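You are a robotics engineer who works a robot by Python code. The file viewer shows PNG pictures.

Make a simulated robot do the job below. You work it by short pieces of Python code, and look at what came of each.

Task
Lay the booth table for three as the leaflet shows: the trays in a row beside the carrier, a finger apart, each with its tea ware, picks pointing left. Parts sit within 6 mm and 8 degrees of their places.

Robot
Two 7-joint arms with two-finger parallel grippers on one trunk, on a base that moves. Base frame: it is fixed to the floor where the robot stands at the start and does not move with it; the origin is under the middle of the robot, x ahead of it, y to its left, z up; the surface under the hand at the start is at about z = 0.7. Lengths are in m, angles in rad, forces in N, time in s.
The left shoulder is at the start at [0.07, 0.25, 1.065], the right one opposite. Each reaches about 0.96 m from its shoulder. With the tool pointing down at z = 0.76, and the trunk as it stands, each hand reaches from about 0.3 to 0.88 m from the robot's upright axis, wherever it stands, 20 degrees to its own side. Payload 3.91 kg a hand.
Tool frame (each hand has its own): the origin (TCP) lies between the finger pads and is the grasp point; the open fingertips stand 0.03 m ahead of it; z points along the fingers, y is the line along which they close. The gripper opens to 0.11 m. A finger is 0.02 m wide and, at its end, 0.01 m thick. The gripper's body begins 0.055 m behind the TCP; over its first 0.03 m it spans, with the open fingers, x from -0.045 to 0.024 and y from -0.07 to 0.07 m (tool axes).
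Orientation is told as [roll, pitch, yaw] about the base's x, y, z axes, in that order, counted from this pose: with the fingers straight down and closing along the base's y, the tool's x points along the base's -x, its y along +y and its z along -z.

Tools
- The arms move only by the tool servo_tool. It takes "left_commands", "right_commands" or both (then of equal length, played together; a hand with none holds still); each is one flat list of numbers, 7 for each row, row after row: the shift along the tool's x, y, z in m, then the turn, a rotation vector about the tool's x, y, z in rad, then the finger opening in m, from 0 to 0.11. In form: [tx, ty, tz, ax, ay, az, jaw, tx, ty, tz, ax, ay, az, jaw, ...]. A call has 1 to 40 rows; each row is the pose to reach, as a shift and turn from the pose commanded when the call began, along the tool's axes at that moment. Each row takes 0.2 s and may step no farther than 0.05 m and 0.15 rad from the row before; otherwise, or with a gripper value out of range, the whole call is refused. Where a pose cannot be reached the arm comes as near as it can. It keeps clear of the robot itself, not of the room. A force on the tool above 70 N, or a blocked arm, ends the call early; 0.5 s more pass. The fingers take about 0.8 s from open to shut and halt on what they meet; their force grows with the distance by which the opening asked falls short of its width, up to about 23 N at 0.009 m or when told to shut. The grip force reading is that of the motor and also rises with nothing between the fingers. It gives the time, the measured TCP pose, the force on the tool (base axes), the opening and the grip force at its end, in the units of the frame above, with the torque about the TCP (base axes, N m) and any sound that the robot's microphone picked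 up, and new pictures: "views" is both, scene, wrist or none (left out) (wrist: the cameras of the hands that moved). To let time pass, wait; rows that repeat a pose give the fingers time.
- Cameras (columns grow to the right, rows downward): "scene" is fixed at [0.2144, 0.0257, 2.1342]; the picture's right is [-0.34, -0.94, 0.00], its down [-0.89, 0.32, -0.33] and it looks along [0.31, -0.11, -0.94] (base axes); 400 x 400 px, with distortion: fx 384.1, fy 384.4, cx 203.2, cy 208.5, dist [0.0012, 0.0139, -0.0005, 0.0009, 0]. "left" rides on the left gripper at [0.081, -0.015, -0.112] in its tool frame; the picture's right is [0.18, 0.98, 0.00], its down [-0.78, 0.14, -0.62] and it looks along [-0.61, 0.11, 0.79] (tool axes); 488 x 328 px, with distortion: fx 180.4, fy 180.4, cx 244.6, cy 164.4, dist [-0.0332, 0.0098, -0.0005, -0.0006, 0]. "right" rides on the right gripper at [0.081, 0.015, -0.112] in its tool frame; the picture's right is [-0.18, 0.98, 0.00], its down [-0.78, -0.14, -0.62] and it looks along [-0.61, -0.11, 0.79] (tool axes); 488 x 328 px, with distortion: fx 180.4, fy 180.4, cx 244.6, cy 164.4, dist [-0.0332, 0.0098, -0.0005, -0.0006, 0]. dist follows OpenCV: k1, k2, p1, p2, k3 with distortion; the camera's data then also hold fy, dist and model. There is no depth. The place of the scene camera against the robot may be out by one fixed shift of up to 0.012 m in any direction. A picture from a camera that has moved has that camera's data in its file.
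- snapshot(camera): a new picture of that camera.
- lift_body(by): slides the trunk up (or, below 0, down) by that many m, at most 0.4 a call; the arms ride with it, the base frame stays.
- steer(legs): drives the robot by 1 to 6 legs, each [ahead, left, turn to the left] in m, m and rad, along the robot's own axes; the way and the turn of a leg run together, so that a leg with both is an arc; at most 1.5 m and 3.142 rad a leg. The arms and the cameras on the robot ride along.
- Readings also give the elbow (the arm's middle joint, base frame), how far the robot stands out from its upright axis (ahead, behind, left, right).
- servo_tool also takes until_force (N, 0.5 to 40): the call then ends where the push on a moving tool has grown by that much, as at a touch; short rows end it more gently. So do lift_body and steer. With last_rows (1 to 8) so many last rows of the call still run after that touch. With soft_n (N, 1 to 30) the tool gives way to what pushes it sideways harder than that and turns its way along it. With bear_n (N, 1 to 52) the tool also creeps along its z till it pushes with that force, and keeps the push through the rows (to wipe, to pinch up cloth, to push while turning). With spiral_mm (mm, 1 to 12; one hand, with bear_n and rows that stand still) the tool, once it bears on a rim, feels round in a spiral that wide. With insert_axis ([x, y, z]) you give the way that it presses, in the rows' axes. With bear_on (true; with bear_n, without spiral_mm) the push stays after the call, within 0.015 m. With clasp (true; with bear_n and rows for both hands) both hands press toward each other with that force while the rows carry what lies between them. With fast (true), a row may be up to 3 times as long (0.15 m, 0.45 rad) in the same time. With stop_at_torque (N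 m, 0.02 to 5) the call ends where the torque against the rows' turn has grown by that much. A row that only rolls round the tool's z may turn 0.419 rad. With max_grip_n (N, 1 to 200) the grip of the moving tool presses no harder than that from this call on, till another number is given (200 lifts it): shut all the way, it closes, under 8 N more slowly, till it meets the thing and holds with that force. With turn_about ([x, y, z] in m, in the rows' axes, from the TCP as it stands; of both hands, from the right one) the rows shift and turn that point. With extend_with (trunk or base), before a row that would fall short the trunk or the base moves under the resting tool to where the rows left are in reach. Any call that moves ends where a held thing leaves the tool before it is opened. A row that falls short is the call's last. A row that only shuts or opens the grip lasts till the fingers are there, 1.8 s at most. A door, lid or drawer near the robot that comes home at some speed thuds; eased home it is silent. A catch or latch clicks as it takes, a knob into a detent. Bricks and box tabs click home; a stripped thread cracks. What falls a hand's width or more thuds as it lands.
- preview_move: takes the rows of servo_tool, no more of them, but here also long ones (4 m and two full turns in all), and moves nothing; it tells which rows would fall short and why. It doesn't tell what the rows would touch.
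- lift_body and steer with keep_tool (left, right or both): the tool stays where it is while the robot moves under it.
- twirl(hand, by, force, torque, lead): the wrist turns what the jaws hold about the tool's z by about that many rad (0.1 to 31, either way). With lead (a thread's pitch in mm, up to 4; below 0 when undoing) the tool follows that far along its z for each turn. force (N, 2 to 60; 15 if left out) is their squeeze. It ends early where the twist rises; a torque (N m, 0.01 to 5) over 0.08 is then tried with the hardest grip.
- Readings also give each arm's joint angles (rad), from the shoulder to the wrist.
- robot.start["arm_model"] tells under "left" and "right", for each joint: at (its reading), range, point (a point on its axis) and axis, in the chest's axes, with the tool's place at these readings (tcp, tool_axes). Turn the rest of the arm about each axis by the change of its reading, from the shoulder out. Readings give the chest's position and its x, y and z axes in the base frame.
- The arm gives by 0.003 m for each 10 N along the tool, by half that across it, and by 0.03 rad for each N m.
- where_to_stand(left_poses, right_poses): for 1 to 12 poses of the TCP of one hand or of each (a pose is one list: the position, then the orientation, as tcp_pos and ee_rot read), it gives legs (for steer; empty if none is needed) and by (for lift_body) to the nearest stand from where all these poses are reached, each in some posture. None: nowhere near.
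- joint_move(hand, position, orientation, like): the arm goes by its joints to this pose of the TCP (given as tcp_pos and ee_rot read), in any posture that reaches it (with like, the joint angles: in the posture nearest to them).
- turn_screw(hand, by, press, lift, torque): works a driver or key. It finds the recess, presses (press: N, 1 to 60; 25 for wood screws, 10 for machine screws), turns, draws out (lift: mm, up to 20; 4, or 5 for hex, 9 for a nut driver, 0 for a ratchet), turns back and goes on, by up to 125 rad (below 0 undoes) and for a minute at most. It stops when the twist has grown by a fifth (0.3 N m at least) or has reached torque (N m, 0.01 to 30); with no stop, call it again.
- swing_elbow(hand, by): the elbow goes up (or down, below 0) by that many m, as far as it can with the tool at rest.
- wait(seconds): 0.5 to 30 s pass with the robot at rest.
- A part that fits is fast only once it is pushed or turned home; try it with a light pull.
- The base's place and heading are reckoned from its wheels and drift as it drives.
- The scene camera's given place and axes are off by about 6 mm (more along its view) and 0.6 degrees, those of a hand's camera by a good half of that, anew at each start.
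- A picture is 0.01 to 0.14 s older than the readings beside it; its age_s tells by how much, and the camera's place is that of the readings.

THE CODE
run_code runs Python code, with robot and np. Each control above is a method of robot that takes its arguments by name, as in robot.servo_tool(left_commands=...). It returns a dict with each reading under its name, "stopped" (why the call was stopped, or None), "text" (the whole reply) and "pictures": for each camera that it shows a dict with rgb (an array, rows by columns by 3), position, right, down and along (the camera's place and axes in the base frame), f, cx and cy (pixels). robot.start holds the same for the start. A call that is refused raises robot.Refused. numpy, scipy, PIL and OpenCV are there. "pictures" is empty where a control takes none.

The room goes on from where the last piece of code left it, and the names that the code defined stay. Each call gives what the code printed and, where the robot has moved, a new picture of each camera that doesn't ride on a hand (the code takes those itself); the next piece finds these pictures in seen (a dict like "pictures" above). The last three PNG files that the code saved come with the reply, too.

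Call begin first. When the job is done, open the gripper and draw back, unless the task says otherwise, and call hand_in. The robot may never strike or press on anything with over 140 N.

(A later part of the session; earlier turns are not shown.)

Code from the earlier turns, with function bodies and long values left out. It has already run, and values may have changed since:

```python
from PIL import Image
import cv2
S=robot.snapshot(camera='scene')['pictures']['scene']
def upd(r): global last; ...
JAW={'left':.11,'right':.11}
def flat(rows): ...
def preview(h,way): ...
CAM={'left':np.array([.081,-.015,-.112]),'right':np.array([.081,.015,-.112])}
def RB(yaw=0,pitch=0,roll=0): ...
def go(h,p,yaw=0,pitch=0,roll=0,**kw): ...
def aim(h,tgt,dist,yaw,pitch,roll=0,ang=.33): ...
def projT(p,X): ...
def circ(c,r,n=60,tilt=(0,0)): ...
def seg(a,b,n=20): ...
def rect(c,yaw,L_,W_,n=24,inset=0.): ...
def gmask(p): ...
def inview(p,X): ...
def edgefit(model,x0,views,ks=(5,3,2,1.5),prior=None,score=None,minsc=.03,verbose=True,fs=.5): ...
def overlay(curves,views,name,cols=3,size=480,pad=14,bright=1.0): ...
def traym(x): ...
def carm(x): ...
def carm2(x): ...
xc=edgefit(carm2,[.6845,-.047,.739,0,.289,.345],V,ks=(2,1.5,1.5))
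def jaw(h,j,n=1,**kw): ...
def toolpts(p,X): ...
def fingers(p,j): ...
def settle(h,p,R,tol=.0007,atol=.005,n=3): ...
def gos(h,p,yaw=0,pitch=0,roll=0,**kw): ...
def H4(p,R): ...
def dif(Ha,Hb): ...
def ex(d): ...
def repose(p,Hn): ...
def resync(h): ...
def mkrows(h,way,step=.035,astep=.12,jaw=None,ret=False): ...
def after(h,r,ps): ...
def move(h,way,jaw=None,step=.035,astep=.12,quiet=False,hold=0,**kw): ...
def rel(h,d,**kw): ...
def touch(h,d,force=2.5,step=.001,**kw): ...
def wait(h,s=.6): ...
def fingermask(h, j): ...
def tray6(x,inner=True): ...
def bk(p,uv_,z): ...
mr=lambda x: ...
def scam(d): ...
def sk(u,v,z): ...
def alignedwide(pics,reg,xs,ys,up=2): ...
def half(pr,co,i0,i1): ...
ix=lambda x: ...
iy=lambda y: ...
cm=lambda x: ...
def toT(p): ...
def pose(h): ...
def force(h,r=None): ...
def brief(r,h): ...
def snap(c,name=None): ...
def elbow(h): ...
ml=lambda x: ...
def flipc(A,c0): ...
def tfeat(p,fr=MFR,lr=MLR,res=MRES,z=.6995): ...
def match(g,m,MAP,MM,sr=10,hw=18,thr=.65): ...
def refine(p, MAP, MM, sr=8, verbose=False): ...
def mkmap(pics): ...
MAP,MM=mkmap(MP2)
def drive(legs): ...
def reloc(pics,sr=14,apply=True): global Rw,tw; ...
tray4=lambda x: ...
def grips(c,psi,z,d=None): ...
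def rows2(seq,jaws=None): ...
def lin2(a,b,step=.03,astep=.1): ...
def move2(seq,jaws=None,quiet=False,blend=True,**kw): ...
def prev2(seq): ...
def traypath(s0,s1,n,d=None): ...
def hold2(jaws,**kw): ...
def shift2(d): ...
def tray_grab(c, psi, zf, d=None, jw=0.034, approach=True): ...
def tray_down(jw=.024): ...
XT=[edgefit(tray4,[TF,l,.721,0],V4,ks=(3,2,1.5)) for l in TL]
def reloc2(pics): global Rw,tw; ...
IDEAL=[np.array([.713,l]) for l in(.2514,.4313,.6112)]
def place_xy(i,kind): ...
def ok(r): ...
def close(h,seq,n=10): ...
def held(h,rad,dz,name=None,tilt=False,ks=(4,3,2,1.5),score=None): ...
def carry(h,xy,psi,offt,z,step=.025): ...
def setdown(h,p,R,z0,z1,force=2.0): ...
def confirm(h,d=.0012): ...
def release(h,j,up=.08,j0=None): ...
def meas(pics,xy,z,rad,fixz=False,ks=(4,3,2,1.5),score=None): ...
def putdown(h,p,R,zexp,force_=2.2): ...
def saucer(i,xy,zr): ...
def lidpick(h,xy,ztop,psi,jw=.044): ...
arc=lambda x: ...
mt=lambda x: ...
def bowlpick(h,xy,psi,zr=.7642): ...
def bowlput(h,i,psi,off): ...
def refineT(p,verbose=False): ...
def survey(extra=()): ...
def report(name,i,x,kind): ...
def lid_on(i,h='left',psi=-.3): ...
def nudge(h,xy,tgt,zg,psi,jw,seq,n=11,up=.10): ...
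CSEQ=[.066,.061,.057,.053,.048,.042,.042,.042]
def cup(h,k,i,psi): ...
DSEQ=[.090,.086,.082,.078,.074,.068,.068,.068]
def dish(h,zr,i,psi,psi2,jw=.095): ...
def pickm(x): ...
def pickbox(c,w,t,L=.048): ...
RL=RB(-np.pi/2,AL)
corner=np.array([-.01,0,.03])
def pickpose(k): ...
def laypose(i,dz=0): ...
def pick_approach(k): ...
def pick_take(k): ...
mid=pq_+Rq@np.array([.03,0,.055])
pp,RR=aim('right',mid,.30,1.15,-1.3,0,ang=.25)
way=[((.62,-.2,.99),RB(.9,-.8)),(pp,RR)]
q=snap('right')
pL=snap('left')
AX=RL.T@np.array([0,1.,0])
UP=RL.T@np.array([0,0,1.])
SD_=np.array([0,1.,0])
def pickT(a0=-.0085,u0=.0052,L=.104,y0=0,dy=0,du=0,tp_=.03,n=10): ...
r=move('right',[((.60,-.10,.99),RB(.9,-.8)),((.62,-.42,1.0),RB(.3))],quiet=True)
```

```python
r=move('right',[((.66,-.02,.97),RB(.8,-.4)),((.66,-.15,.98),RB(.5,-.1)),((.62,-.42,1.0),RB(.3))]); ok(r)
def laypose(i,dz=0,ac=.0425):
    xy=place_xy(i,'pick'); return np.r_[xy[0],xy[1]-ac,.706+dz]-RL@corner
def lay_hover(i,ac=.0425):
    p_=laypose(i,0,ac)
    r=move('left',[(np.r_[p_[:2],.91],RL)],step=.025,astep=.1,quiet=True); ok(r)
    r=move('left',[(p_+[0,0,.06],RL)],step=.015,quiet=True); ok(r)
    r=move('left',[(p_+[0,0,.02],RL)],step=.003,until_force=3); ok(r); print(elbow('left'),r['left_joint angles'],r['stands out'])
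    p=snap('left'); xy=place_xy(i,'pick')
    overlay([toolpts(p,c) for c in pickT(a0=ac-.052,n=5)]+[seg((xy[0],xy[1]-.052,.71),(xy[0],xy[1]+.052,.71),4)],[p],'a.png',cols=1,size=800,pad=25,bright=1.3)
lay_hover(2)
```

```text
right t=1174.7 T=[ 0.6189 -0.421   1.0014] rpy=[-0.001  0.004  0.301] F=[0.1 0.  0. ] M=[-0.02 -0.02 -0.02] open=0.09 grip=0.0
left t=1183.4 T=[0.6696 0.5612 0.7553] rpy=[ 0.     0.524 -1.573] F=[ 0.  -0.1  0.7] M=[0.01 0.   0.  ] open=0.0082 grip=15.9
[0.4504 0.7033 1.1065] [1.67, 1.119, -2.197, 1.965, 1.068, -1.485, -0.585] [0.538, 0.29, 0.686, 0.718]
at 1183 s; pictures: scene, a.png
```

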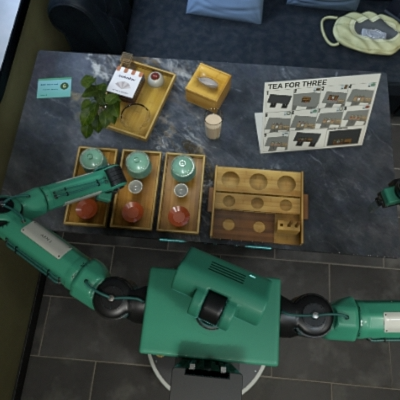

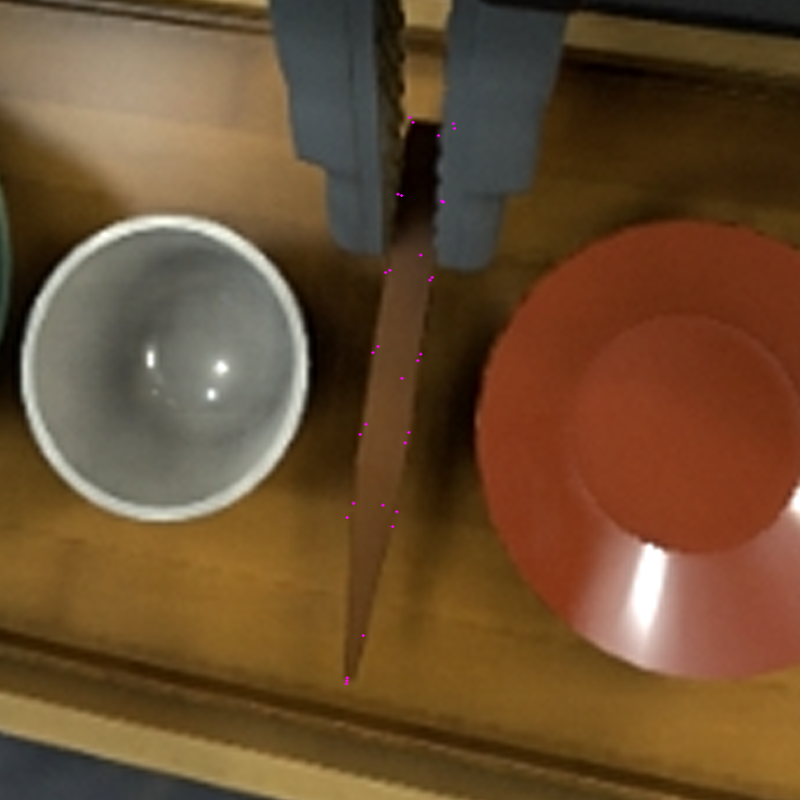

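```python
def pickfit(pics,xy):
    def m(x):
        a=np.array([-np.sin(x[2]),np.cos(x[2]),0]); n=np.array([a[1],-a[0],0]); c=np.r_[x[:2],.714]; e=c-a*.052; cs=[]
        for s_ in(1,-1):
            cs.append(seg(e+n*.0041*s_+a*.003,e+n*.0041*s_+a*.066,20))
            cs.append(seg(c+a*.026+n*.0034*s_-[0,0,.0007],c+a*.048+n*.0012*s_-[0,0,.003],8))
        cs.append(seg(e-n*.003,e+n*.003,8)); return cs
    x=edgefit(m,np.r_[xy,0],pics,ks=(3,2,1.5),verbose=False); return x,m(x)
def lay_down(i,ac=.0425):
    p_=laypose(i,0,ac)
    r=move('left',[(p_+[0,0,.006],RL)],step=.002,until_force=3,quiet=True); ok(r)
    r=move('left',[(p_-[0,0,.005],RL)],step=.0006,until_force=2.2); fz=confirm('left',.001)
    assert fz>.8 and abs(pose('left')[0][2]-p_[2])<.003
    rel('left',(0,0,.0008),quiet=True)
    r=upd(robot.servo_tool(left_commands=flat([[0,0,0,0,0,0,v] for v in(.008,.011,.014,.016,.016)]))); JAW['left']=.016
    r=rel('left',(0,0,.012),step=.002,quiet=True); r=rel('left',(0,0,.04),step=.008,quiet=True); ok(r)
    p=snap('left'); x,cs=pickfit([refineT(p)],place_xy(i,'pick')); report('pick',i,x,'pick')
    overlay(cs,[refineT(p)],'b.png',cols=1,size=700,pad=25,bright=1.3)
    r=rel('left',(0,0,.10),step=.025,quiet=True); ok(r)
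lay_down(2)
```

```text
left t=1188.8 T=[0.6689 0.5608 0.7384] rpy=[ 0.     0.524 -1.573] F=[-1.2  0.2 -0.3] M=[-0.    0.03 -0.02] open=0.0082 grip=15.9 STOP:stopped in row 12 (left hand): the force on the tool changed by as much as was asked; the comma
confirm Fz 1.2999999999999998 z 0.7385999999999999
pick 2 [ 0.6685  0.6087 -0.0075] vs tray mm [-0.3 -1.4] vs plan mm [-1.7 -2.5]
at 1196 s; pictures: scene, b.png
```

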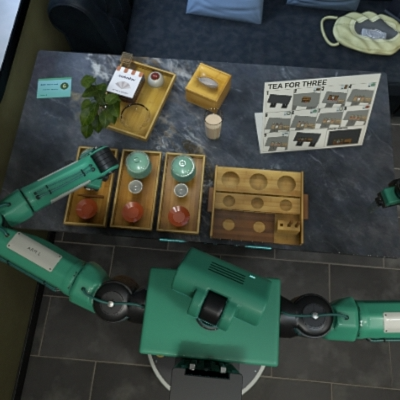

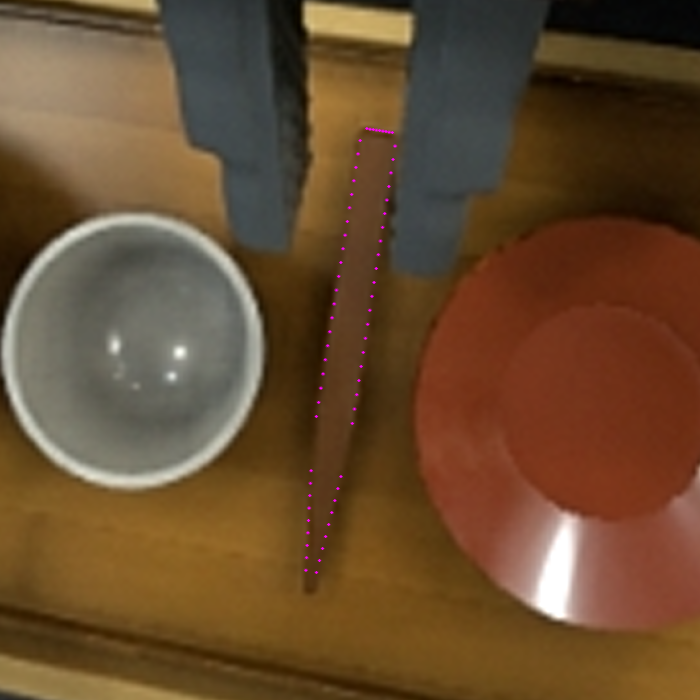

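```python
p=pick_approach(1); Image.open('a.png').save('c.png')
g=pick_take(1)
r=rel('left',(0,.06,.02),step=.02,quiet=True); ok(r)
r=move('left',[((.68,.15,.92),RB(-np.pi/2,-.1))],step=.025,astep=.1,quiet=True); ok(r)
lay_hover(1,.0418)
```

```text
left t=1203.4 T=[ 0.5989 -0.1136  0.8241] rpy=[ 0.    -1.045 -1.568] F=[ 0.3 -0.3 -0.2] M=[-0.02 -0.01 -0.02] open=0.0301 grip=0.2
[0.6256 0.4188 0.9575] [1.208, 0.229, -1.693, 1.881, 0.911, -0.463, 0.297]
left t=1207.6 T=[ 0.5976 -0.1359  0.8085] rpy=[ 0.    -1.045 -1.568] F=[-0.5  1.2 -0.7] M=[0.   0.   0.01] open=0.0301 grip=0.1
left t=1210.2 T=[ 0.5973 -0.1355  0.8085] rpy=[ 0.004 -1.049 -1.576] F=[-0.5  0.4 -0.1] M=[-0.03  0.07 -0.01] open=0.0083 grip=11.3
left t=1216.9 T=[ 0.5986 -0.1373  0.8724] rpy=[ 0.005 -1.05  -1.576] F=[-0.3 -0.5  0.1] M=[-0.03 -0.01  0.01] open=0.0083 grip=11.6
left t=1229.8 T=[0.6697 0.3811 0.7562] rpy=[-0.002  0.526 -1.569] F=[ 0.3  0.  -0.2] M=[-0.01  0.05  0.  ] open=0.0083 grip=11.6
[0.5771 0.593  1.1142] [1.67, 0.688, -2.196, 2.002, 1.281, -1.545, -0.188] [0.539, 0.29, 0.573, 0.719]
at 1230 s; pictures: scene, c.png, a.png
```

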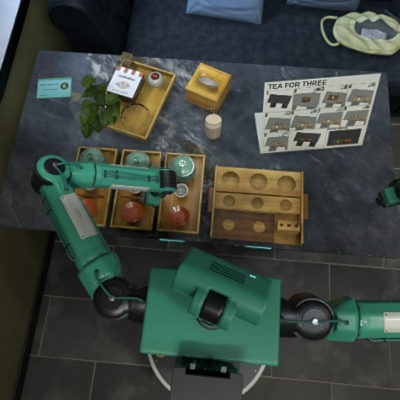

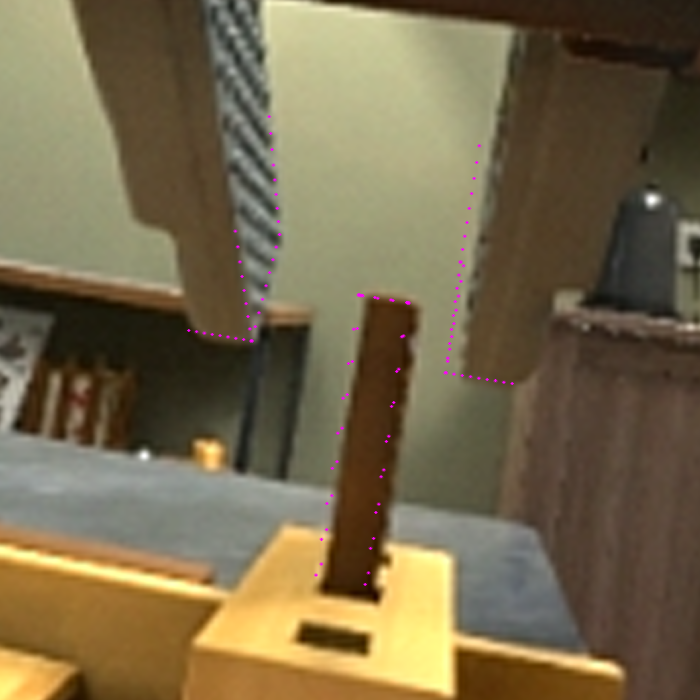

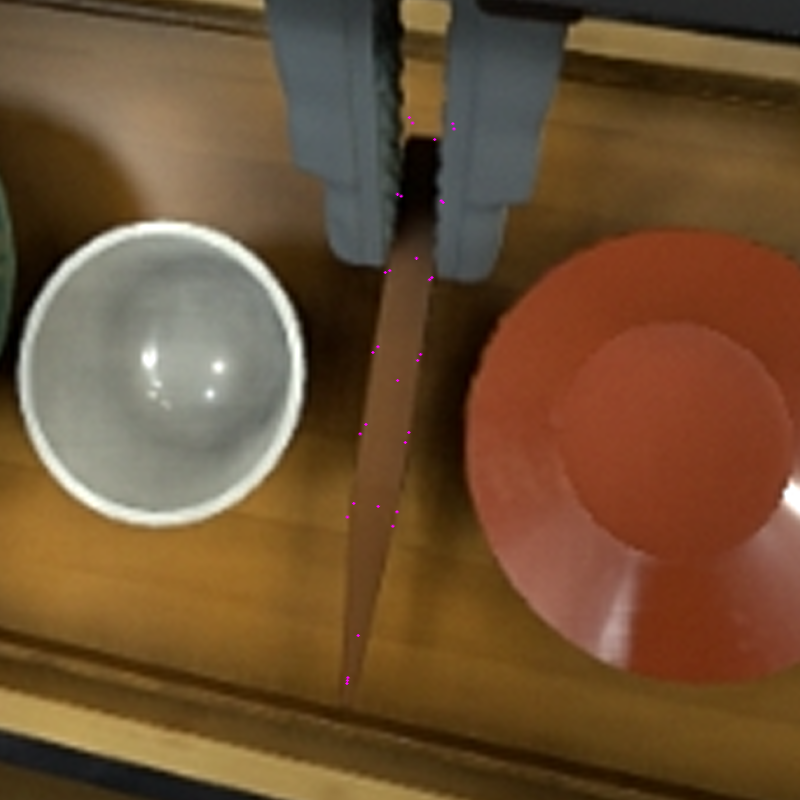

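```python
lay_down(1,.0423)
p=pick_approach(2); Image.open('a.png').save('c.png')
g=pick_take(2)
r=rel('left',(0,.06,.02),step=.02,quiet=True); ok(r)
r=move('left',[((.68,.12,.92),RB(-np.pi/2,-.1))],step=.025,astep=.1,quiet=True); ok(r)
lay_hover(0,.0422)
```

```text
left t=1234.6 T=[0.6695 0.3825 0.7367] rpy=[-0.002  0.526 -1.571] F=[-0.1 -0.6  0.3] M=[-0.01 -0.03  0.03] open=0.0083 grip=11.3 STOP:stopped in row 13 (left hand): the force on the tool changed by as much as was asked; the comma
confirm Fz 1.0999999999999999 z 0.7362999999999998
pick 1 [ 0.6692  0.4314 -0.0102] vs tray mm [-0.8  1.6] vs plan mm [-1.   0.1]
left t=1248.7 T=[ 0.5951 -0.138   0.8234] rpy=[-0.007 -1.046 -1.564] F=[-0.4 -0.5  0.6] M=[ 0.01  0.02 -0.01] open=0.0297 grip=0.1
[0.6317 0.3962 0.9581] [1.244, 0.161, -1.71, 1.841, 0.89, -0.456, 0.367]
left t=1253.3 T=[ 0.5962 -0.163   0.8077] rpy=[-0.007 -1.046 -1.564] F=[-0.3 -0.3 -0.4] M=[-0.01 -0.   -0.02] open=0.0297 grip=0.0
left t=1255.6 T=[ 0.5965 -0.1628  0.8076] rpy=[ 0.002 -1.048 -1.57 ] F=[-1.  -0.5  0.2] M=[-0.01 -0.   -0.03] open=0.008 grip=13.0
left t=1262.3 T=[ 0.5949 -0.1627  0.8714] rpy=[ 0.002 -1.048 -1.57 ] F=[-0.5  1.1  0.6] M=[-0.01 -0.   -0.03] open=0.008 grip=12.9
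left t=1274.3 T=[0.6707 0.2032 0.757 ] rpy=[ 0.002  0.524 -1.573] F=[1.  0.1 0. ] M=[-0.   -0.02  0.01] open=0.008 grip=13.3
[0.6507 0.4114 1.139 ] [1.73, 0.192, -2.21, 1.819, 1.585, -1.47, 0.009] [0.542, 0.29, 0.382, 0.719]
at 1274 s; pictures: scene, b.png, c.png, a.png
```

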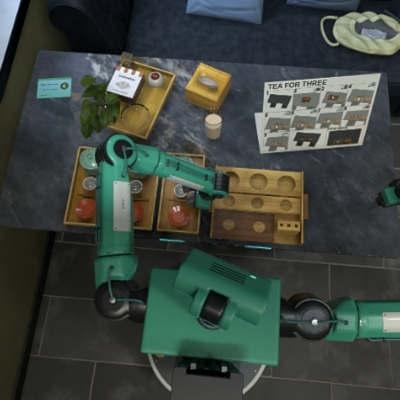

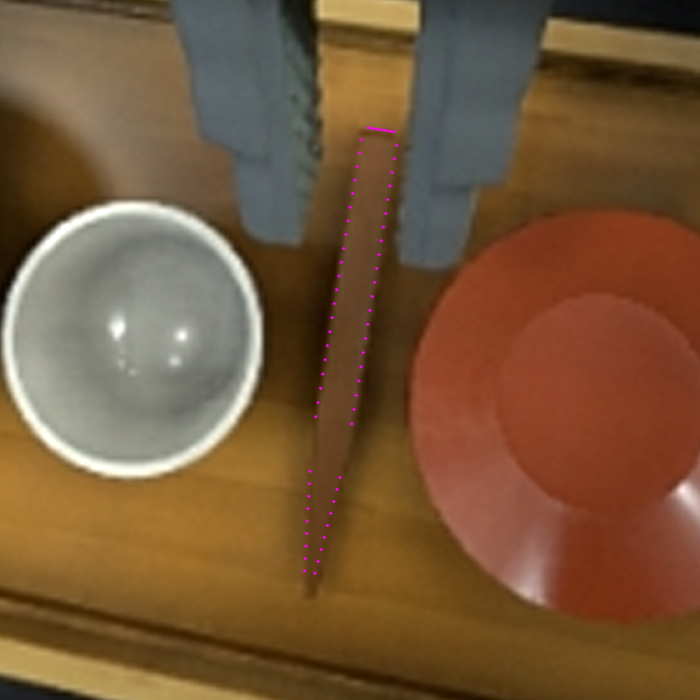

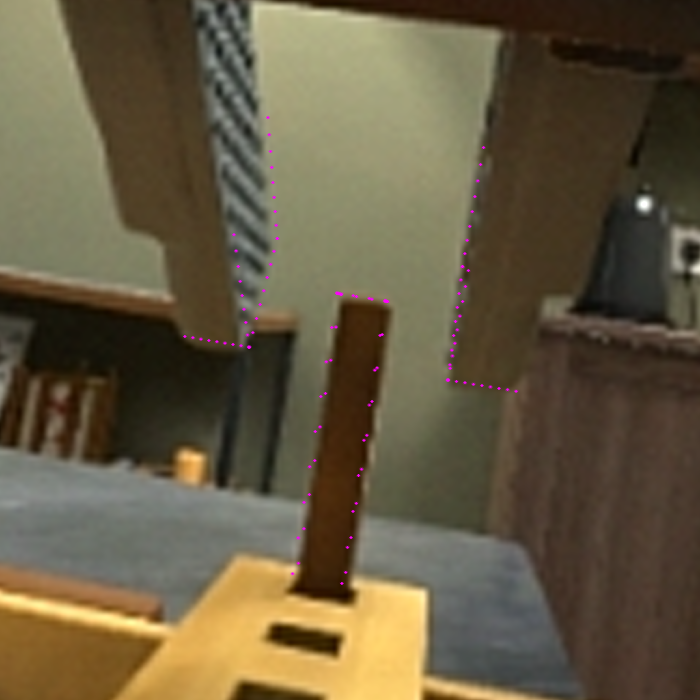

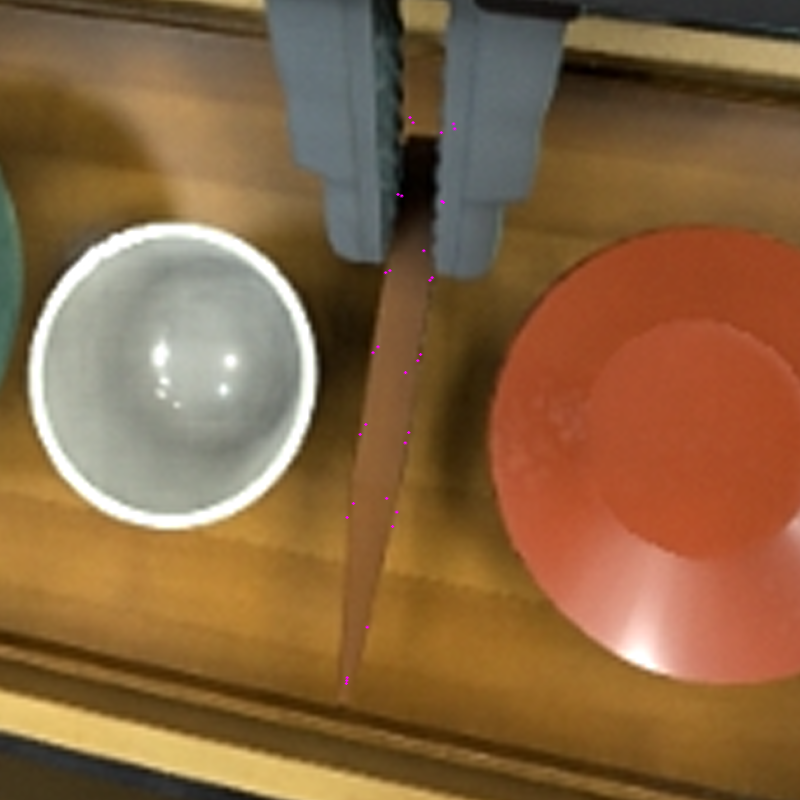

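```python
lay_down(0,.0435)
r=move('left',[((.68,.40,.96),RB(-.8,.1)),((.66,.56,.97),RB())],quiet=True); ok(r)
def survey2():
    out=[]; JAW['left']=JAW['right']=.11
    for a in [((.70,.10,.73),.36,0,.1,0),((.76,.25,.74),.31,0,-.1,0),((.65,.25,.72),.33,0,.1,0),((.70,.27,.73),.34,1.2,0,0),((.72,.30,.73),.35,-.7,.1,0)]:
        r=move('right',[aim('right',*a)],hold=2,quiet=True); ok(r); out.append(snap('right'))
    r=go('right',(.64,-.25,.97),0,0,quiet=True)
    for a in [((.76,.60,.74),.32,0,-.1,0),((.65,.60,.72),.33,0,.1,0),((.70,.58,.73),.34,-1.3,0,0),((.76,.44,.74),.32,0,-.1,0),((.65,.43,.72),.33,0,.1,0),((.70,.40,.73),.34,-1.3,0,0),((.68,.24,.73),.34,-1.3,0,0),((.70,.50,.72),.36,.7,.1,0),((.70,.43,.72),.42,0,.1,0)]:
        r=move('left',[aim('left',*a)],hold=2,quiet=True); ok(r); out.append(snap('left'))
    return out
V7=survey2()
```

```text
left t=1279.1 T=[0.6705 0.2009 0.738 ] rpy=[ 0.003  0.525 -1.572] F=[ 0.4 -0.   2.3] M=[ 0.03 -0.02 -0.02] open=0.008 grip=13.1 STOP:stopped in row 12 (left hand): the force on the tool changed by as much as was asked; the comma
confirm Fz 2.4999999999999996 z 0.7379999999999999
pick 0 [ 0.6699  0.2511 -0.0104] vs tray mm [-0.2  0.1] vs plan mm [-0.3 -0.3]
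at 1328 s; pictures: scene, b.png
```

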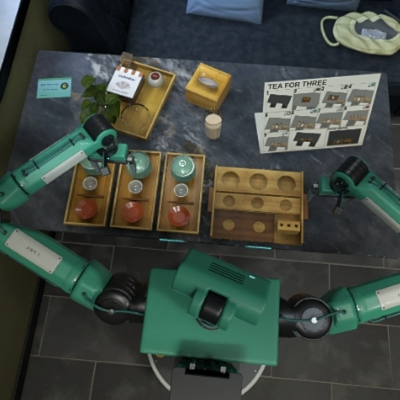

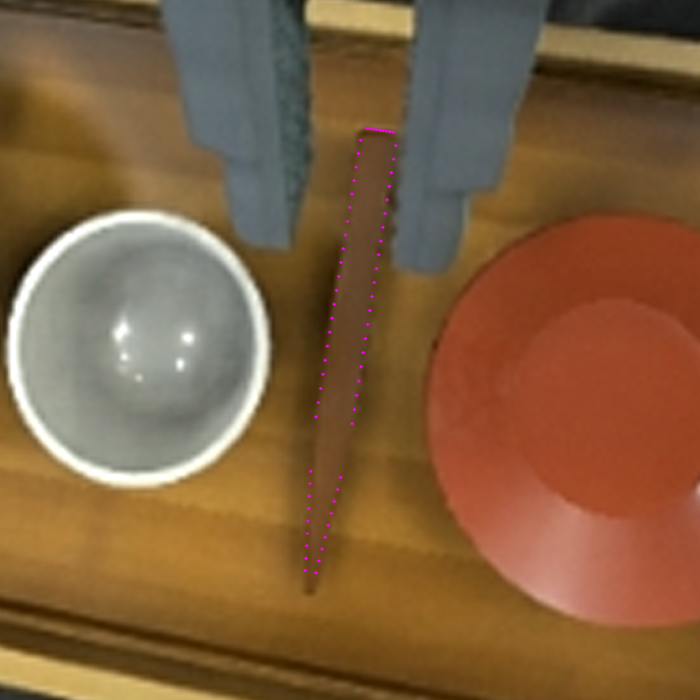

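```python
def audit(V):
    global XT
    Vm=[refine(p,MAP,MM) for p in V]
    XTn=[edgefit(tray4,t,Vm,ks=(3,2,1.5),verbose=False) for t in XT]
    for i,t in enumerate(XTn): print('tray',i,t,'vs plan mm',((t[:2]-IDEAL[i])*1000).round(1),'deg',np.degrees(t[3]).round(2),'moved',((t[:2]-XT[i][:2])*1000).round(1))
    XT=XTn; Vr=[refineT(p) for p in V]; cs=[]; out={}
    for i in range(3):
        for nm,kind,z,rad,tl in(('saucer','saucer',.7243,.0498,0),('bowl','saucer',.776,.0455,1),('lidknob','saucer',.797,.0118,1),('cup','cup',.741,.0275,1),('dish','dish',.7245,.0418,1)):
            x0=np.r_[place_xy(i,kind),z,0,0]; m=lambda x:[circ(x[:3],rad,60,x[3:5])]
            x=edgefit(m,x0,Vr,ks=(2.5,2,1.5) if nm!='lidknob' else (1.5,1.2),prior=lambda x:x[3:]*(1 if tl else 1e4),verbose=False); report(nm,i,x,kind); cs.append(circ(x[:3],rad,24 if rad>.02 else 8,x[3:5])); out[nm,i]=x
        x,c=pickfit(Vr,place_xy(i,'pick')); report('pick',i,x,'pick'); cs+=[k[::4] for k in c]; out['pick',i]=x
    return Vr,cs,out
Vr,cs,OUT=audit(V7)
xc3=edgefit(carm2,xc,[V7[0],V7[1],V7[2],V7[11]],ks=(2,1.5),prior=lambda x:(x-xc)*np.r_[0,0,1,0,1,1]*1e5); print(xc)
overlay(cs,[Vr[-1]],'a.png',cols=1,size=1300,pad=15)
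```

```text
tray 0 [0.7128 0.251  0.7205 0.0043] vs plan mm [-0.2 -0.4] deg 0.24 moved [ 0.  -0.1]
tray 1 [ 0.7129  0.4296  0.7206 -0.0018] vs plan mm [-0.1 -1.7] deg -0.1 moved [ 0.2 -0.2]
tray 2 [0.7118 0.6102 0.7204 0.0025] vs plan mm [-1.2 -1. ] deg 0.14 moved [ 0.3 -0. ]
saucer 0 [ 0.8002  0.2521  0.7237  0.     -0.    ] vs tray mm [-0.1  0.7] vs plan mm [-0.3  0.7]
bowl 0 [ 0.7989  0.2514  0.7755  0.0206 -0.0173] vs tray mm [-1.4  0.1] vs plan mm [-1.6  0. ]
lidknob 0 [ 0.7982  0.2516  0.7969 -0.1289 -0.0734] vs tray mm [-2.2  0.2] vs plan mm [-2.3  0.2]
cup 0 [0.7104 0.2516 0.741  0.0197 0.0025] vs tray mm [-2.1  0.7] vs plan mm [-2.3  0.2]
dish 0 [0.6098 0.2507 0.7239 0.0062 0.0376] vs tray mm [-3.   0.2] vs plan mm [-3.2 -0.7]
pick 0 [0.6701 0.251  0.0037] vs tray mm [0.1 0.2] vs plan mm [-0.1 -0.4]
saucer 1 [0.8006 0.4297 0.724  0.     0.    ] vs tray mm [0.2 0.3] vs plan mm [ 0.1 -1.6]
bowl 1 [0.8015 0.4292 0.7756 0.0372 0.0016] vs tray mm [ 1.1 -0.3] vs plan mm [ 1.  -2.1]
lidknob 1 [ 0.8015  0.4296  0.7957 -0.1783  0.0333] vs tray mm [1.  0.1] vs plan mm [ 1.  -1.7]
cup 1 [0.7112 0.4305 0.7408 0.0134 0.0027] vs tray mm [-1.4  0.9] vs plan mm [-1.5 -0.8]
dish 1 [0.6126 0.4305 0.7237 0.0147 0.0215] vs tray mm [-0.3  0.7] vs plan mm [-0.4 -0.8]
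pick 1 [0.6696 0.4315 0.003 ] vs tray mm [-0.5  1.8] vs plan mm [-0.6  0.2]
saucer 2 [ 0.8014  0.6101  0.7233  0.     -0.    ] vs tray mm [ 2.1 -0.4] vs plan mm [ 0.9 -1.1]
bowl 2 [0.8009 0.6102 0.7754 0.0365 0.0055] vs tray mm [ 1.5 -0.3] vs plan mm [ 0.4 -1. ]
lidknob 2 [ 0.7999  0.6115  0.7977 -0.1698  0.1216] vs tray mm [0.6 1. ] vs plan mm [-0.6  0.3]
cup 2 [0.7105 0.6098 0.7412 0.0136 0.0068] vs tray mm [-1.  -0.4] vs plan mm [-2.2 -1.4]
dish 2 [ 0.6113  0.61    0.7235 -0.0286  0.0154] vs tray mm [-0.5 -0. ] vs plan mm [-1.7 -1.2]
pick 2 [ 0.6693  0.6078 -0.004 ] vs tray mm [ 0.3 -2.3] vs plan mm [-0.9 -3.4]
fit [ 0.6837 -0.0479  0.7395  0.001   0.289   0.3454] n 243 med 0.14
[ 0.6841 -0.0473  0.7395  0.0001  0.289   0.3454]
at 1328 s; pictures: a.png
```

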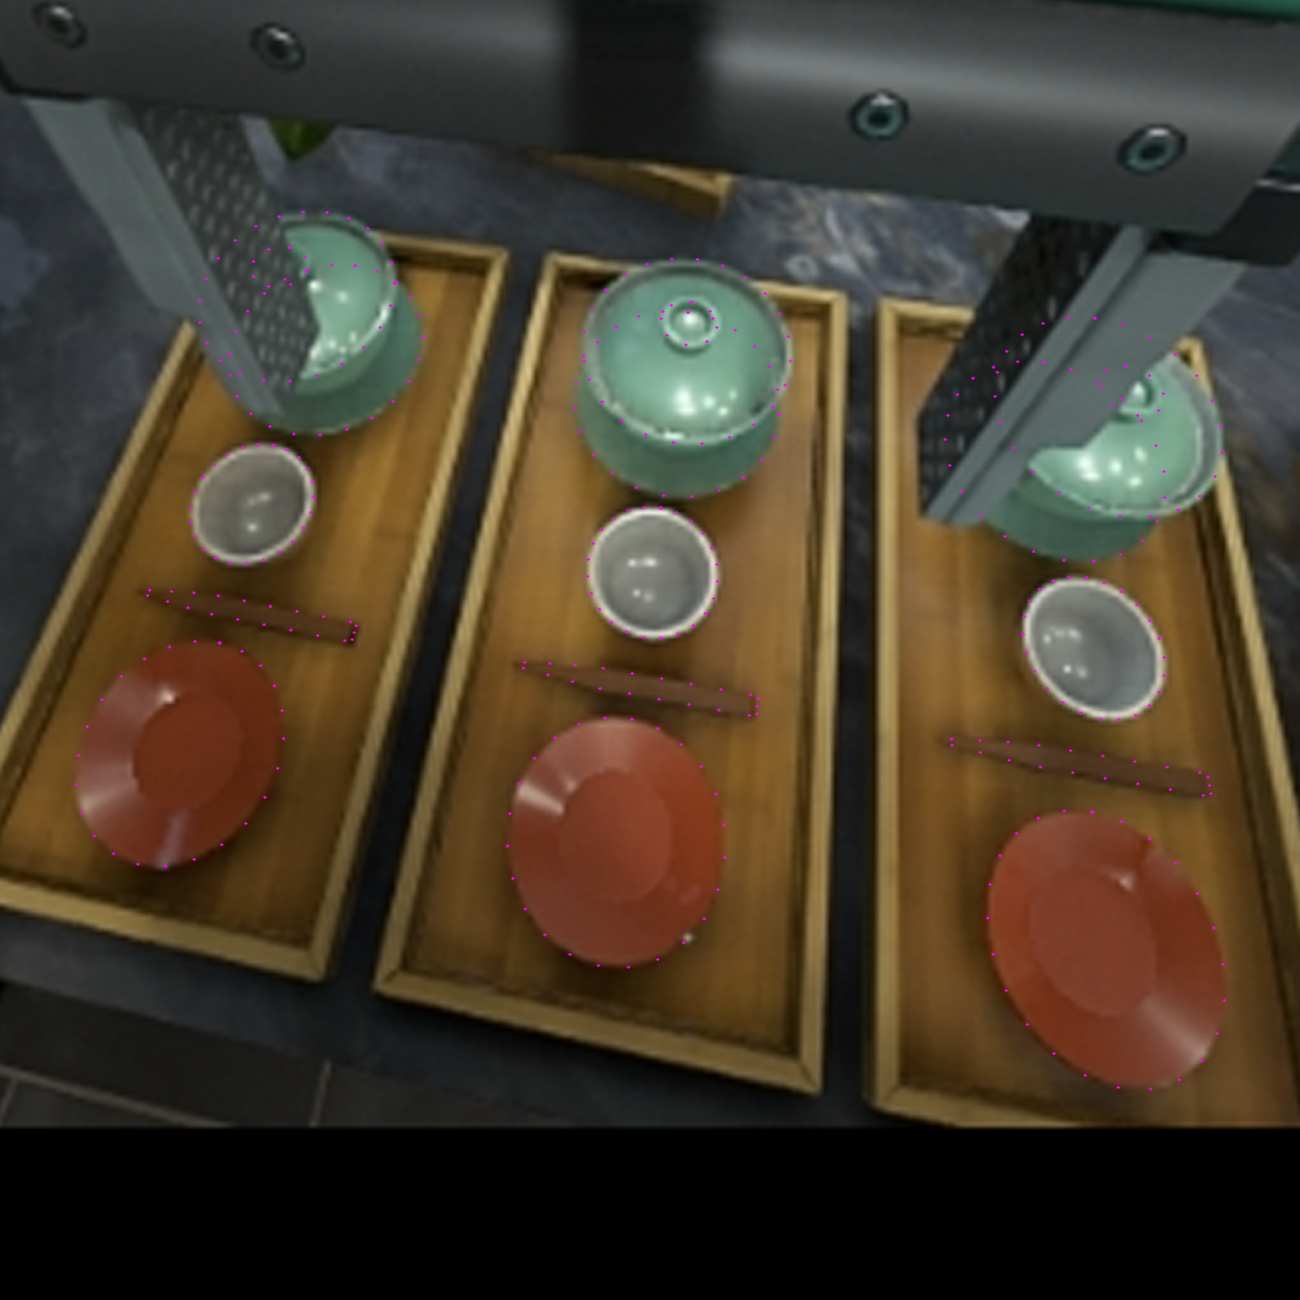

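```python
xk=OUT['pick',2]; p_=np.r_[xk[0],xk[1]-.0425,.7085]-RL@corner
r=move('left',[((.67,.52,.93),RB(-1.0,.3)),(np.r_[p_[:2],.88],RL)],jaw=.018,quiet=True); ok(r)
r=move('left',[(p_+[0,0,.05],RL)],step=.015,quiet=True,hold=1); ok(r)
r=move('left',[(p_,RL)],step=.0015,until_force=2.8); ok(r)
r=close('left',[.015,.012,.009,.006,.002,0,0],10); assert .005<r['left_opening']<.011
a0=pose('left')[0]
r=rel('left',(0,.0028,0),step=.0005,hold=2); print('moved',(pose('left')[0]-a0)*1000)
r=upd(robot.servo_tool(left_commands=flat([[0,0,0,0,0,0,v] for v in(.008,.011,.014,.016,.016)]))); JAW['left']=.016
r=rel('left',(0,0,.012),step=.002,quiet=True); r=rel('left',(0,0,.04),step=.008,quiet=True); ok(r)
p=refineT(snap('left')); x,c=pickfit([p],place_xy(2,'pick')); report('pick',2,x,'pick'); overlay(c,[p],'a.png',cols=1,size=600,pad=25,bright=1.3)
r=rel('left',(0,0,.11),step=.025,quiet=True); ok(r)
r=move('left',[((.66,.58,.97),RB())],jaw=.11,quiet=True); ok(r)
r=go('right',(.62,.25,.90),.2,quiet=True); ok(r)
nudge('right',OUT['dish',0][:2],place_xy(0,'dish'),.7465,.15,.097,DSEQ,10)
p=refineT(snap('right')); x=meas([p],place_xy(0,'dish'),.724,.0418,fixz=True,ks=(3,2,1.5)); report('dish',0,x,'dish')
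r=go('right',(.70,.25,.87),.1,jaw=.072,quiet=True); ok(r)
nudge('right',OUT['cup',0][:2],place_xy(0,'cup'),.762,.1,.072,CSEQ,11)
p=refineT(snap('right')); x=meas([p],place_xy(0,'cup'),.741,.0275,fixz=True,ks=(3,2,1.5)); report('cup',0,x,'cup')
```

```text
left t=1340.6 T=[0.669  0.5592 0.7395] rpy=[ 0.     0.523 -1.568] F=[ 0.7 -0.   0.6] M=[ 0.01  0.   -0.03] open=0.0178 grip=0.1
left t=1342.2 T=[0.6692 0.5591 0.7399] rpy=[ 0.     0.525 -1.57 ] F=[0.1 1.2 0.6] M=[ 0.03  0.   -0.01] open=0.0079 grip=14.7
left t=1343.9 T=[0.6695 0.5618 0.7394] rpy=[ 0.     0.525 -1.57 ] F=[-0.7 -0.2  0.1] M=[-0.01  0.03  0.  ] open=0.0079 grip=15.4
moved [ 0.2744  2.7649 -0.5   ]
pick 2 [ 0.6685  0.6106 -0.0162] vs tray mm [-0.6  0.5] vs plan mm [-1.7 -0.6]
right t=1364.6 T=[0.6094 0.2503 0.7471] rpy=[ 0.005 -0.001  0.154] F=[-0.1  0.4 -0.6] M=[-0.01 -0.02  0.  ] open=0.0829 grip=8.3
right t=1369.0 T=[0.6114 0.2512 0.747 ] rpy=[ 0.005 -0.001  0.154] F=[-0.   0.3  0.1] M=[-0.    0.01 -0.02] open=0.0829 grip=8.8 STOP:stopped in row 7 (right hand): the force on the tool changed by as much as was asked; the comma
confirm Fz 2.6999999999999997 z 0.7469999999999999
fit [0.6114 0.2521 0.724  0.0418] n 62 med 0.36
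dish 0 [0.6114 0.2521 0.724  0.0418] vs tray mm [-1.4  1.5] vs plan mm [-1.6  0.7]
right t=1385.1 T=[0.71   0.2516 0.7625] rpy=[-0.001  0.001  0.099] F=[0.4 0.3 0. ] M=[ 0.    0.01 -0.02] open=0.0528 grip=11.1
right t=1389.1 T=[0.7124 0.25   0.7621] rpy=[-0.001  0.001  0.099] F=[-0.5 -0.3  0.4] M=[-0.   -0.01 -0.03] open=0.0528 grip=11.6 STOP:stopped in row 9 (right hand): the force on the tool changed by as much as was asked; the comma
confirm Fz 3.0999999999999996 z 0.7620999999999999
fit [0.7133 0.2506 0.741  0.0275] n 62 med 0.13
cup 0 [0.7133 0.2506 0.741  0.0275] vs tray mm [ 0.7 -0.3] vs plan mm [ 0.6 -0.8]
at 1394 s; pictures: scene, a.png
```

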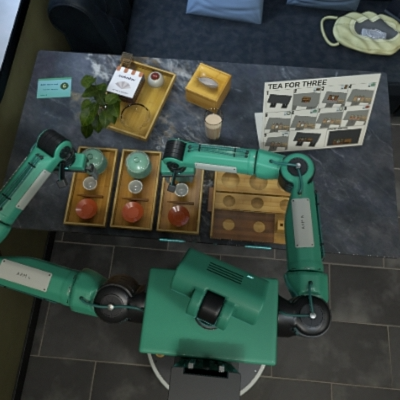

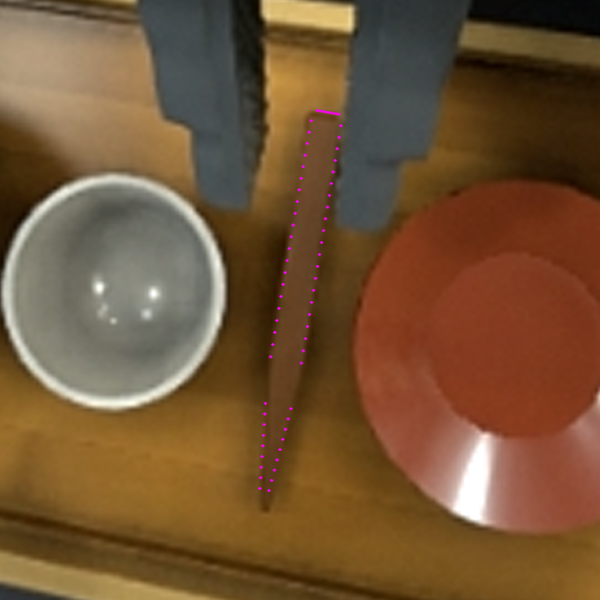

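```python
JAW['left']=JAW['right']=.11
r=go('right',(.70,.15,.93),.5,-.2,quiet=True); ok(r)
SVW=[]
pp,RR=aim('right',(.80,.33,.775),.30,1.0,-1.05,0,ang=.2); print(pp,pp+RR@CAM['right'])
r=move('right',[(pp+[0,0,.03],RR),(pp,RR)],hold=1); SVW.append(snap('right'))
r=move('right',[(pp+[0,0,.06],RR),((.70,.05,.96),RB(.6,-.3)),((.64,-.25,.97),RB())],quiet=True); ok(r)
pp,RR=aim('left',(.80,.54,.775),.27,-.6,-.9,0,ang=.2); print(pp,pp+RR@CAM['left'],preview('left',[(pp+[0,0,.03],RR),(pp,RR)]))
r=move('left',[(pp+[0,0,.03],RR),(pp,RR)],hold=1); SVW.append(snap('left'))
r=move('left',[(pp+[0,0,.06],RR),((.68,.58,.97),RB())],quiet=True); ok(r)
overlay([circ(np.r_[OUT['bowl',i][:2],.776],.0455,16) for i in range(3)]+[circ(np.r_[OUT['bowl',i][:2],.797],.0118,8) for i in range(3)]+[circ(OUT['saucer',i][:3],.0498,12) for i in range(3)],SVW,'a.png',cols=2,size=800,pad=4)
V8=survey2(); Vr,cs,OUT=audit(V8)
```

```text
[0.7331 0.198  0.8841] [0.6462 0.0904 0.8696]
right t=1398.1 T=[0.7338 0.1978 0.8844] rpy=[-0.01  -1.054  1.007] F=[-0.2 -0.2 -0.5] M=[-0.02 -0.01  0.01] open=0.11 grip=0.0
[0.7238 0.6103 0.8913] [0.6014 0.6759 0.8975] every row is in reach
left t=1405.3 T=[0.7225 0.6093 0.8889] rpy=[-0.004 -0.895 -0.598] F=[0.3 0.3 0.3] M=[-0.02  0.04  0.01] open=0.1097 grip=0.1
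tray 0 [0.713  0.2508 0.7205 0.0054] vs plan mm [ 0.  -0.6] deg 0.31 moved [ 0.2 -0.1]
tray 1 [ 0.7129  0.4296  0.7206 -0.0005] vs plan mm [-0.1 -1.7] deg -0.03 moved [-0. -0.]
tray 2 [0.7118 0.6103 0.7204 0.0023] vs plan mm [-1.2 -0.9] deg 0.13 moved [-0.1  0. ]
saucer 0 [ 0.8005  0.2521  0.7236  0.     -0.    ] vs tray mm [-0.   0.8] vs plan mm [-0.   0.7]
bowl 0 [ 0.7992  0.2515  0.7756  0.0216 -0.0175] vs tray mm [-1.3  0.2] vs plan mm [-1.3  0.1]
lidknob 0 [ 0.7985  0.2513  0.797  -0.1279 -0.1076] vs tray mm [-2.1  0. ] vs plan mm [-2.  -0.1]
cup 0 [ 0.7127  0.2505  0.7409  0.0157 -0.0005] vs tray mm [ 0.  -0.3] vs plan mm [ 0.  -0.9]
dish 0 [0.6114 0.2512 0.7237 0.011  0.0367] vs tray mm [-1.6  0.9] vs plan mm [-1.6 -0.2]
pick 0 [ 0.6705  0.2507 -0.0029] vs tray mm [0.2 0.1] vs plan mm [ 0.3 -0.7]
saucer 1 [0.8006 0.4298 0.724  0.     0.    ] vs tray mm [0.2 0.2] vs plan mm [ 0.1 -1.5]
bowl 1 [ 0.8015  0.4292  0.7758  0.0348 -0.0004] vs tray mm [ 1.1 -0.3] vs plan mm [ 1.  -2.1]
lidknob 1 [ 0.8014  0.4296  0.7958 -0.1761  0.0246] vs tray mm [0.9 0. ] vs plan mm [ 0.9 -1.7]
cup 1 [0.7113 0.4305 0.7408 0.0134 0.0011] vs tray mm [-1.3  0.9] vs plan mm [-1.4 -0.8]
dish 1 [0.6127 0.4304 0.724  0.0137 0.0164] vs tray mm [-0.2  0.8] vs plan mm [-0.3 -0.9]
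pick 1 [0.6697 0.4313 0.0059] vs tray mm [-0.5  1.6] vs plan mm [-0.5 -0. ]
saucer 2 [0.8015 0.6101 0.7234 0.     0.    ] vs tray mm [ 2.2 -0.4] vs plan mm [ 1.  -1.1]
bowl 2 [0.8009 0.6103 0.7754 0.0351 0.0044] vs tray mm [ 1.6 -0.1] vs plan mm [ 0.4 -0.9]
lidknob 2 [ 0.8002  0.6112  0.7975 -0.172   0.1112] vs tray mm [0.9 0.8] vs plan mm [-0.3  0. ]
cup 2 [0.7107 0.6099 0.7411 0.0148 0.0039] vs tray mm [-0.8 -0.3] vs plan mm [-2.  -1.3]
dish 2 [ 0.6113  0.6099  0.7237 -0.0163  0.0179] vs tray mm [-0.5 -0.2] vs plan mm [-1.7 -1.3]
pick 2 [ 0.669   0.6098 -0.0037] vs tray mm [-0.  -0.4] vs plan mm [-1.2 -1.4]
at 1444 s; pictures: scene, a.png
```

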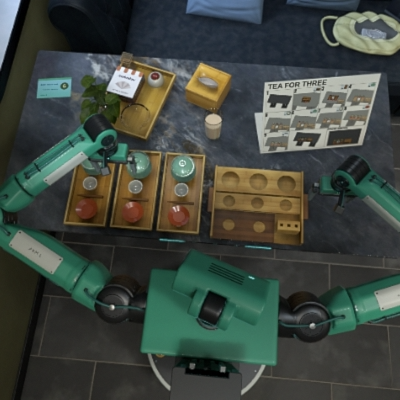

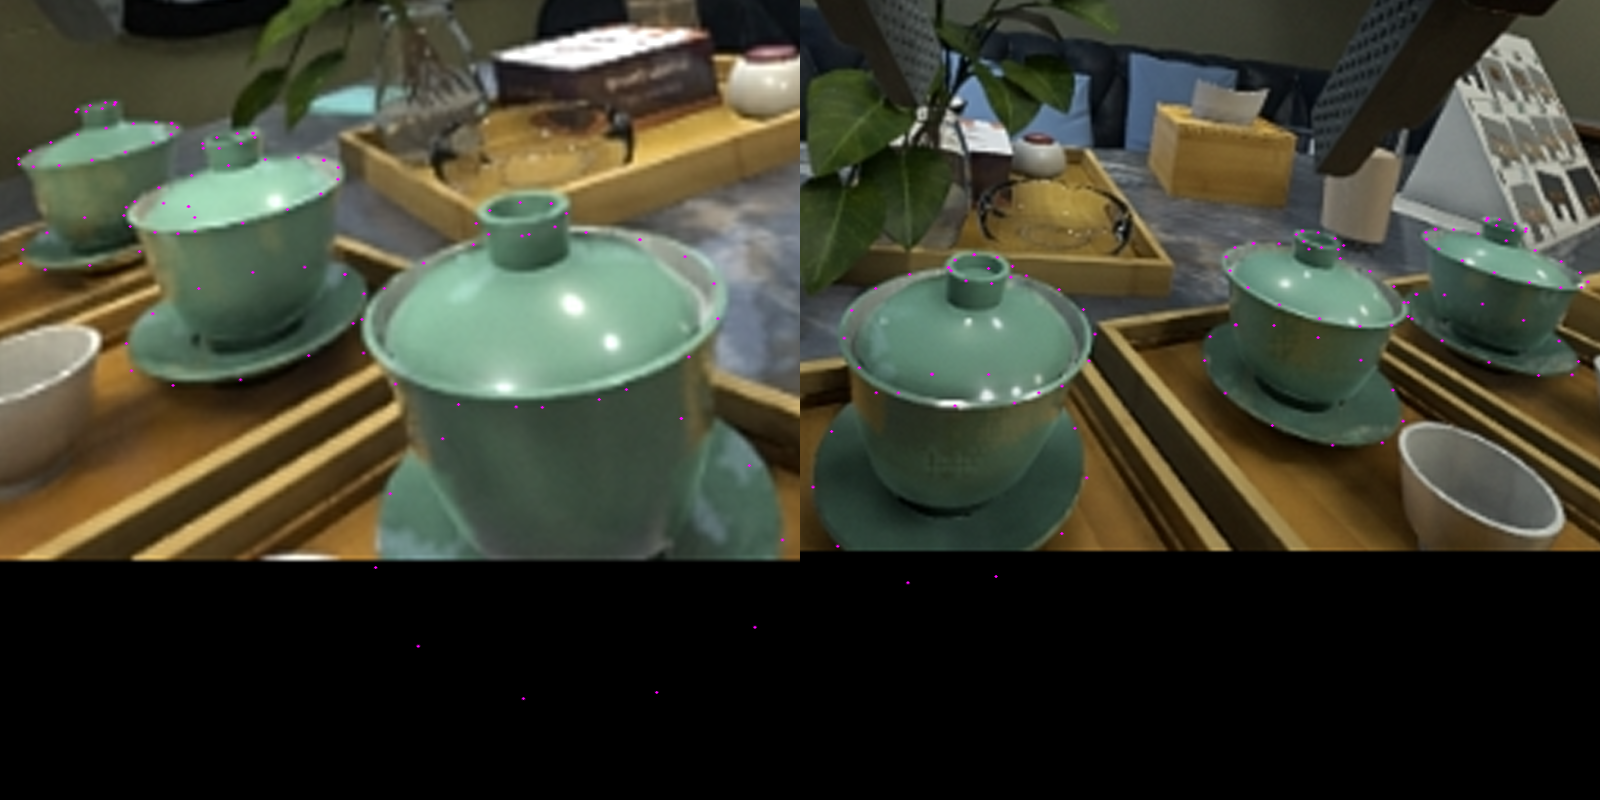

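```python
JAW['left']=JAW['right']=.11
r=move('left',[((.66,.50,1.03),RB()),((.50,.62,1.08),RB())]); print(r['stands out'])
r=move('right',[((.62,-.28,1.03),RB()),((.50,-.42,1.08),RB())])
r=drive([[-.12,0,0]])
r=upd(robot.wait(seconds=2))
E=robot.snapshot(camera='scene')['pictures']['scene']
a=np.hstack([S['rgb'][30:270],E['rgb'][30:270]]); Image.fromarray(a).resize((1600,480),Image.LANCZOS).save('a.png')
d=np.abs(cv2.GaussianBlur(S['rgb'].astype(np.float32),(0,0),.8)-cv2.GaussianBlur(E['rgb'].astype(np.float32),(0,0),.8))[30:270]
Image.fromarray(np.clip(d*4,0,255).astype(np.uint8)).resize((1000,600),Image.LANCZOS).save('b.png')
Image.fromarray(E['rgb'][130:260,50:320]).resize((1350,650),Image.LANCZOS).save('c.png')
print(r['left_opening'],r['right_opening'])
```

```text
left t=1447.7 T=[0.499  0.6206 1.0813] rpy=[ 0.001 -0.003  0.   ] F=[ 0.3 -0.3 -1.1] M=[-0.01  0.03  0.01] open=0.1097 grip=0.0
[0.516, 0.29, 0.716, 0.698]
right t=1450.6 T=[ 0.548  -0.3655  1.0609] rpy=[ 0.002 -0.001 -0.001] F=[-0.4 -0.5 -0.2] M=[-0.02  0.04 -0.02] open=0.11 grip=0.1 | right hand out of reach, approached as far as the arm can: row 6 (row 6: joint 6 at its end (1 is at the shoulder); short by 0.011 m and 0.0 rad)
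left t=1452.2 T=[0.3793 0.6215 1.0792] rpy=[-0.    -0.004  0.001] F=[ 0.1 -0.   0.1] M=[0.08 0.   0.01] open=0.1097 grip=0.0
right t=1452.2 T=[ 0.4258 -0.3639  1.0607] rpy=[ 0.002 -0.003 -0.001] F=[ 0.   0.  -0.2] M=[ 0.01 -0.    0.03] open=0.11 grip=0.0
base [0.0637 0.1036 0.    ] -0.01200000000000001 [0.424, 0.29, 0.716, 0.722] [-0.512, 0.428]
0.1097 0.11
at 1454 s; pictures: scene, a.png, b.png, c.png
```

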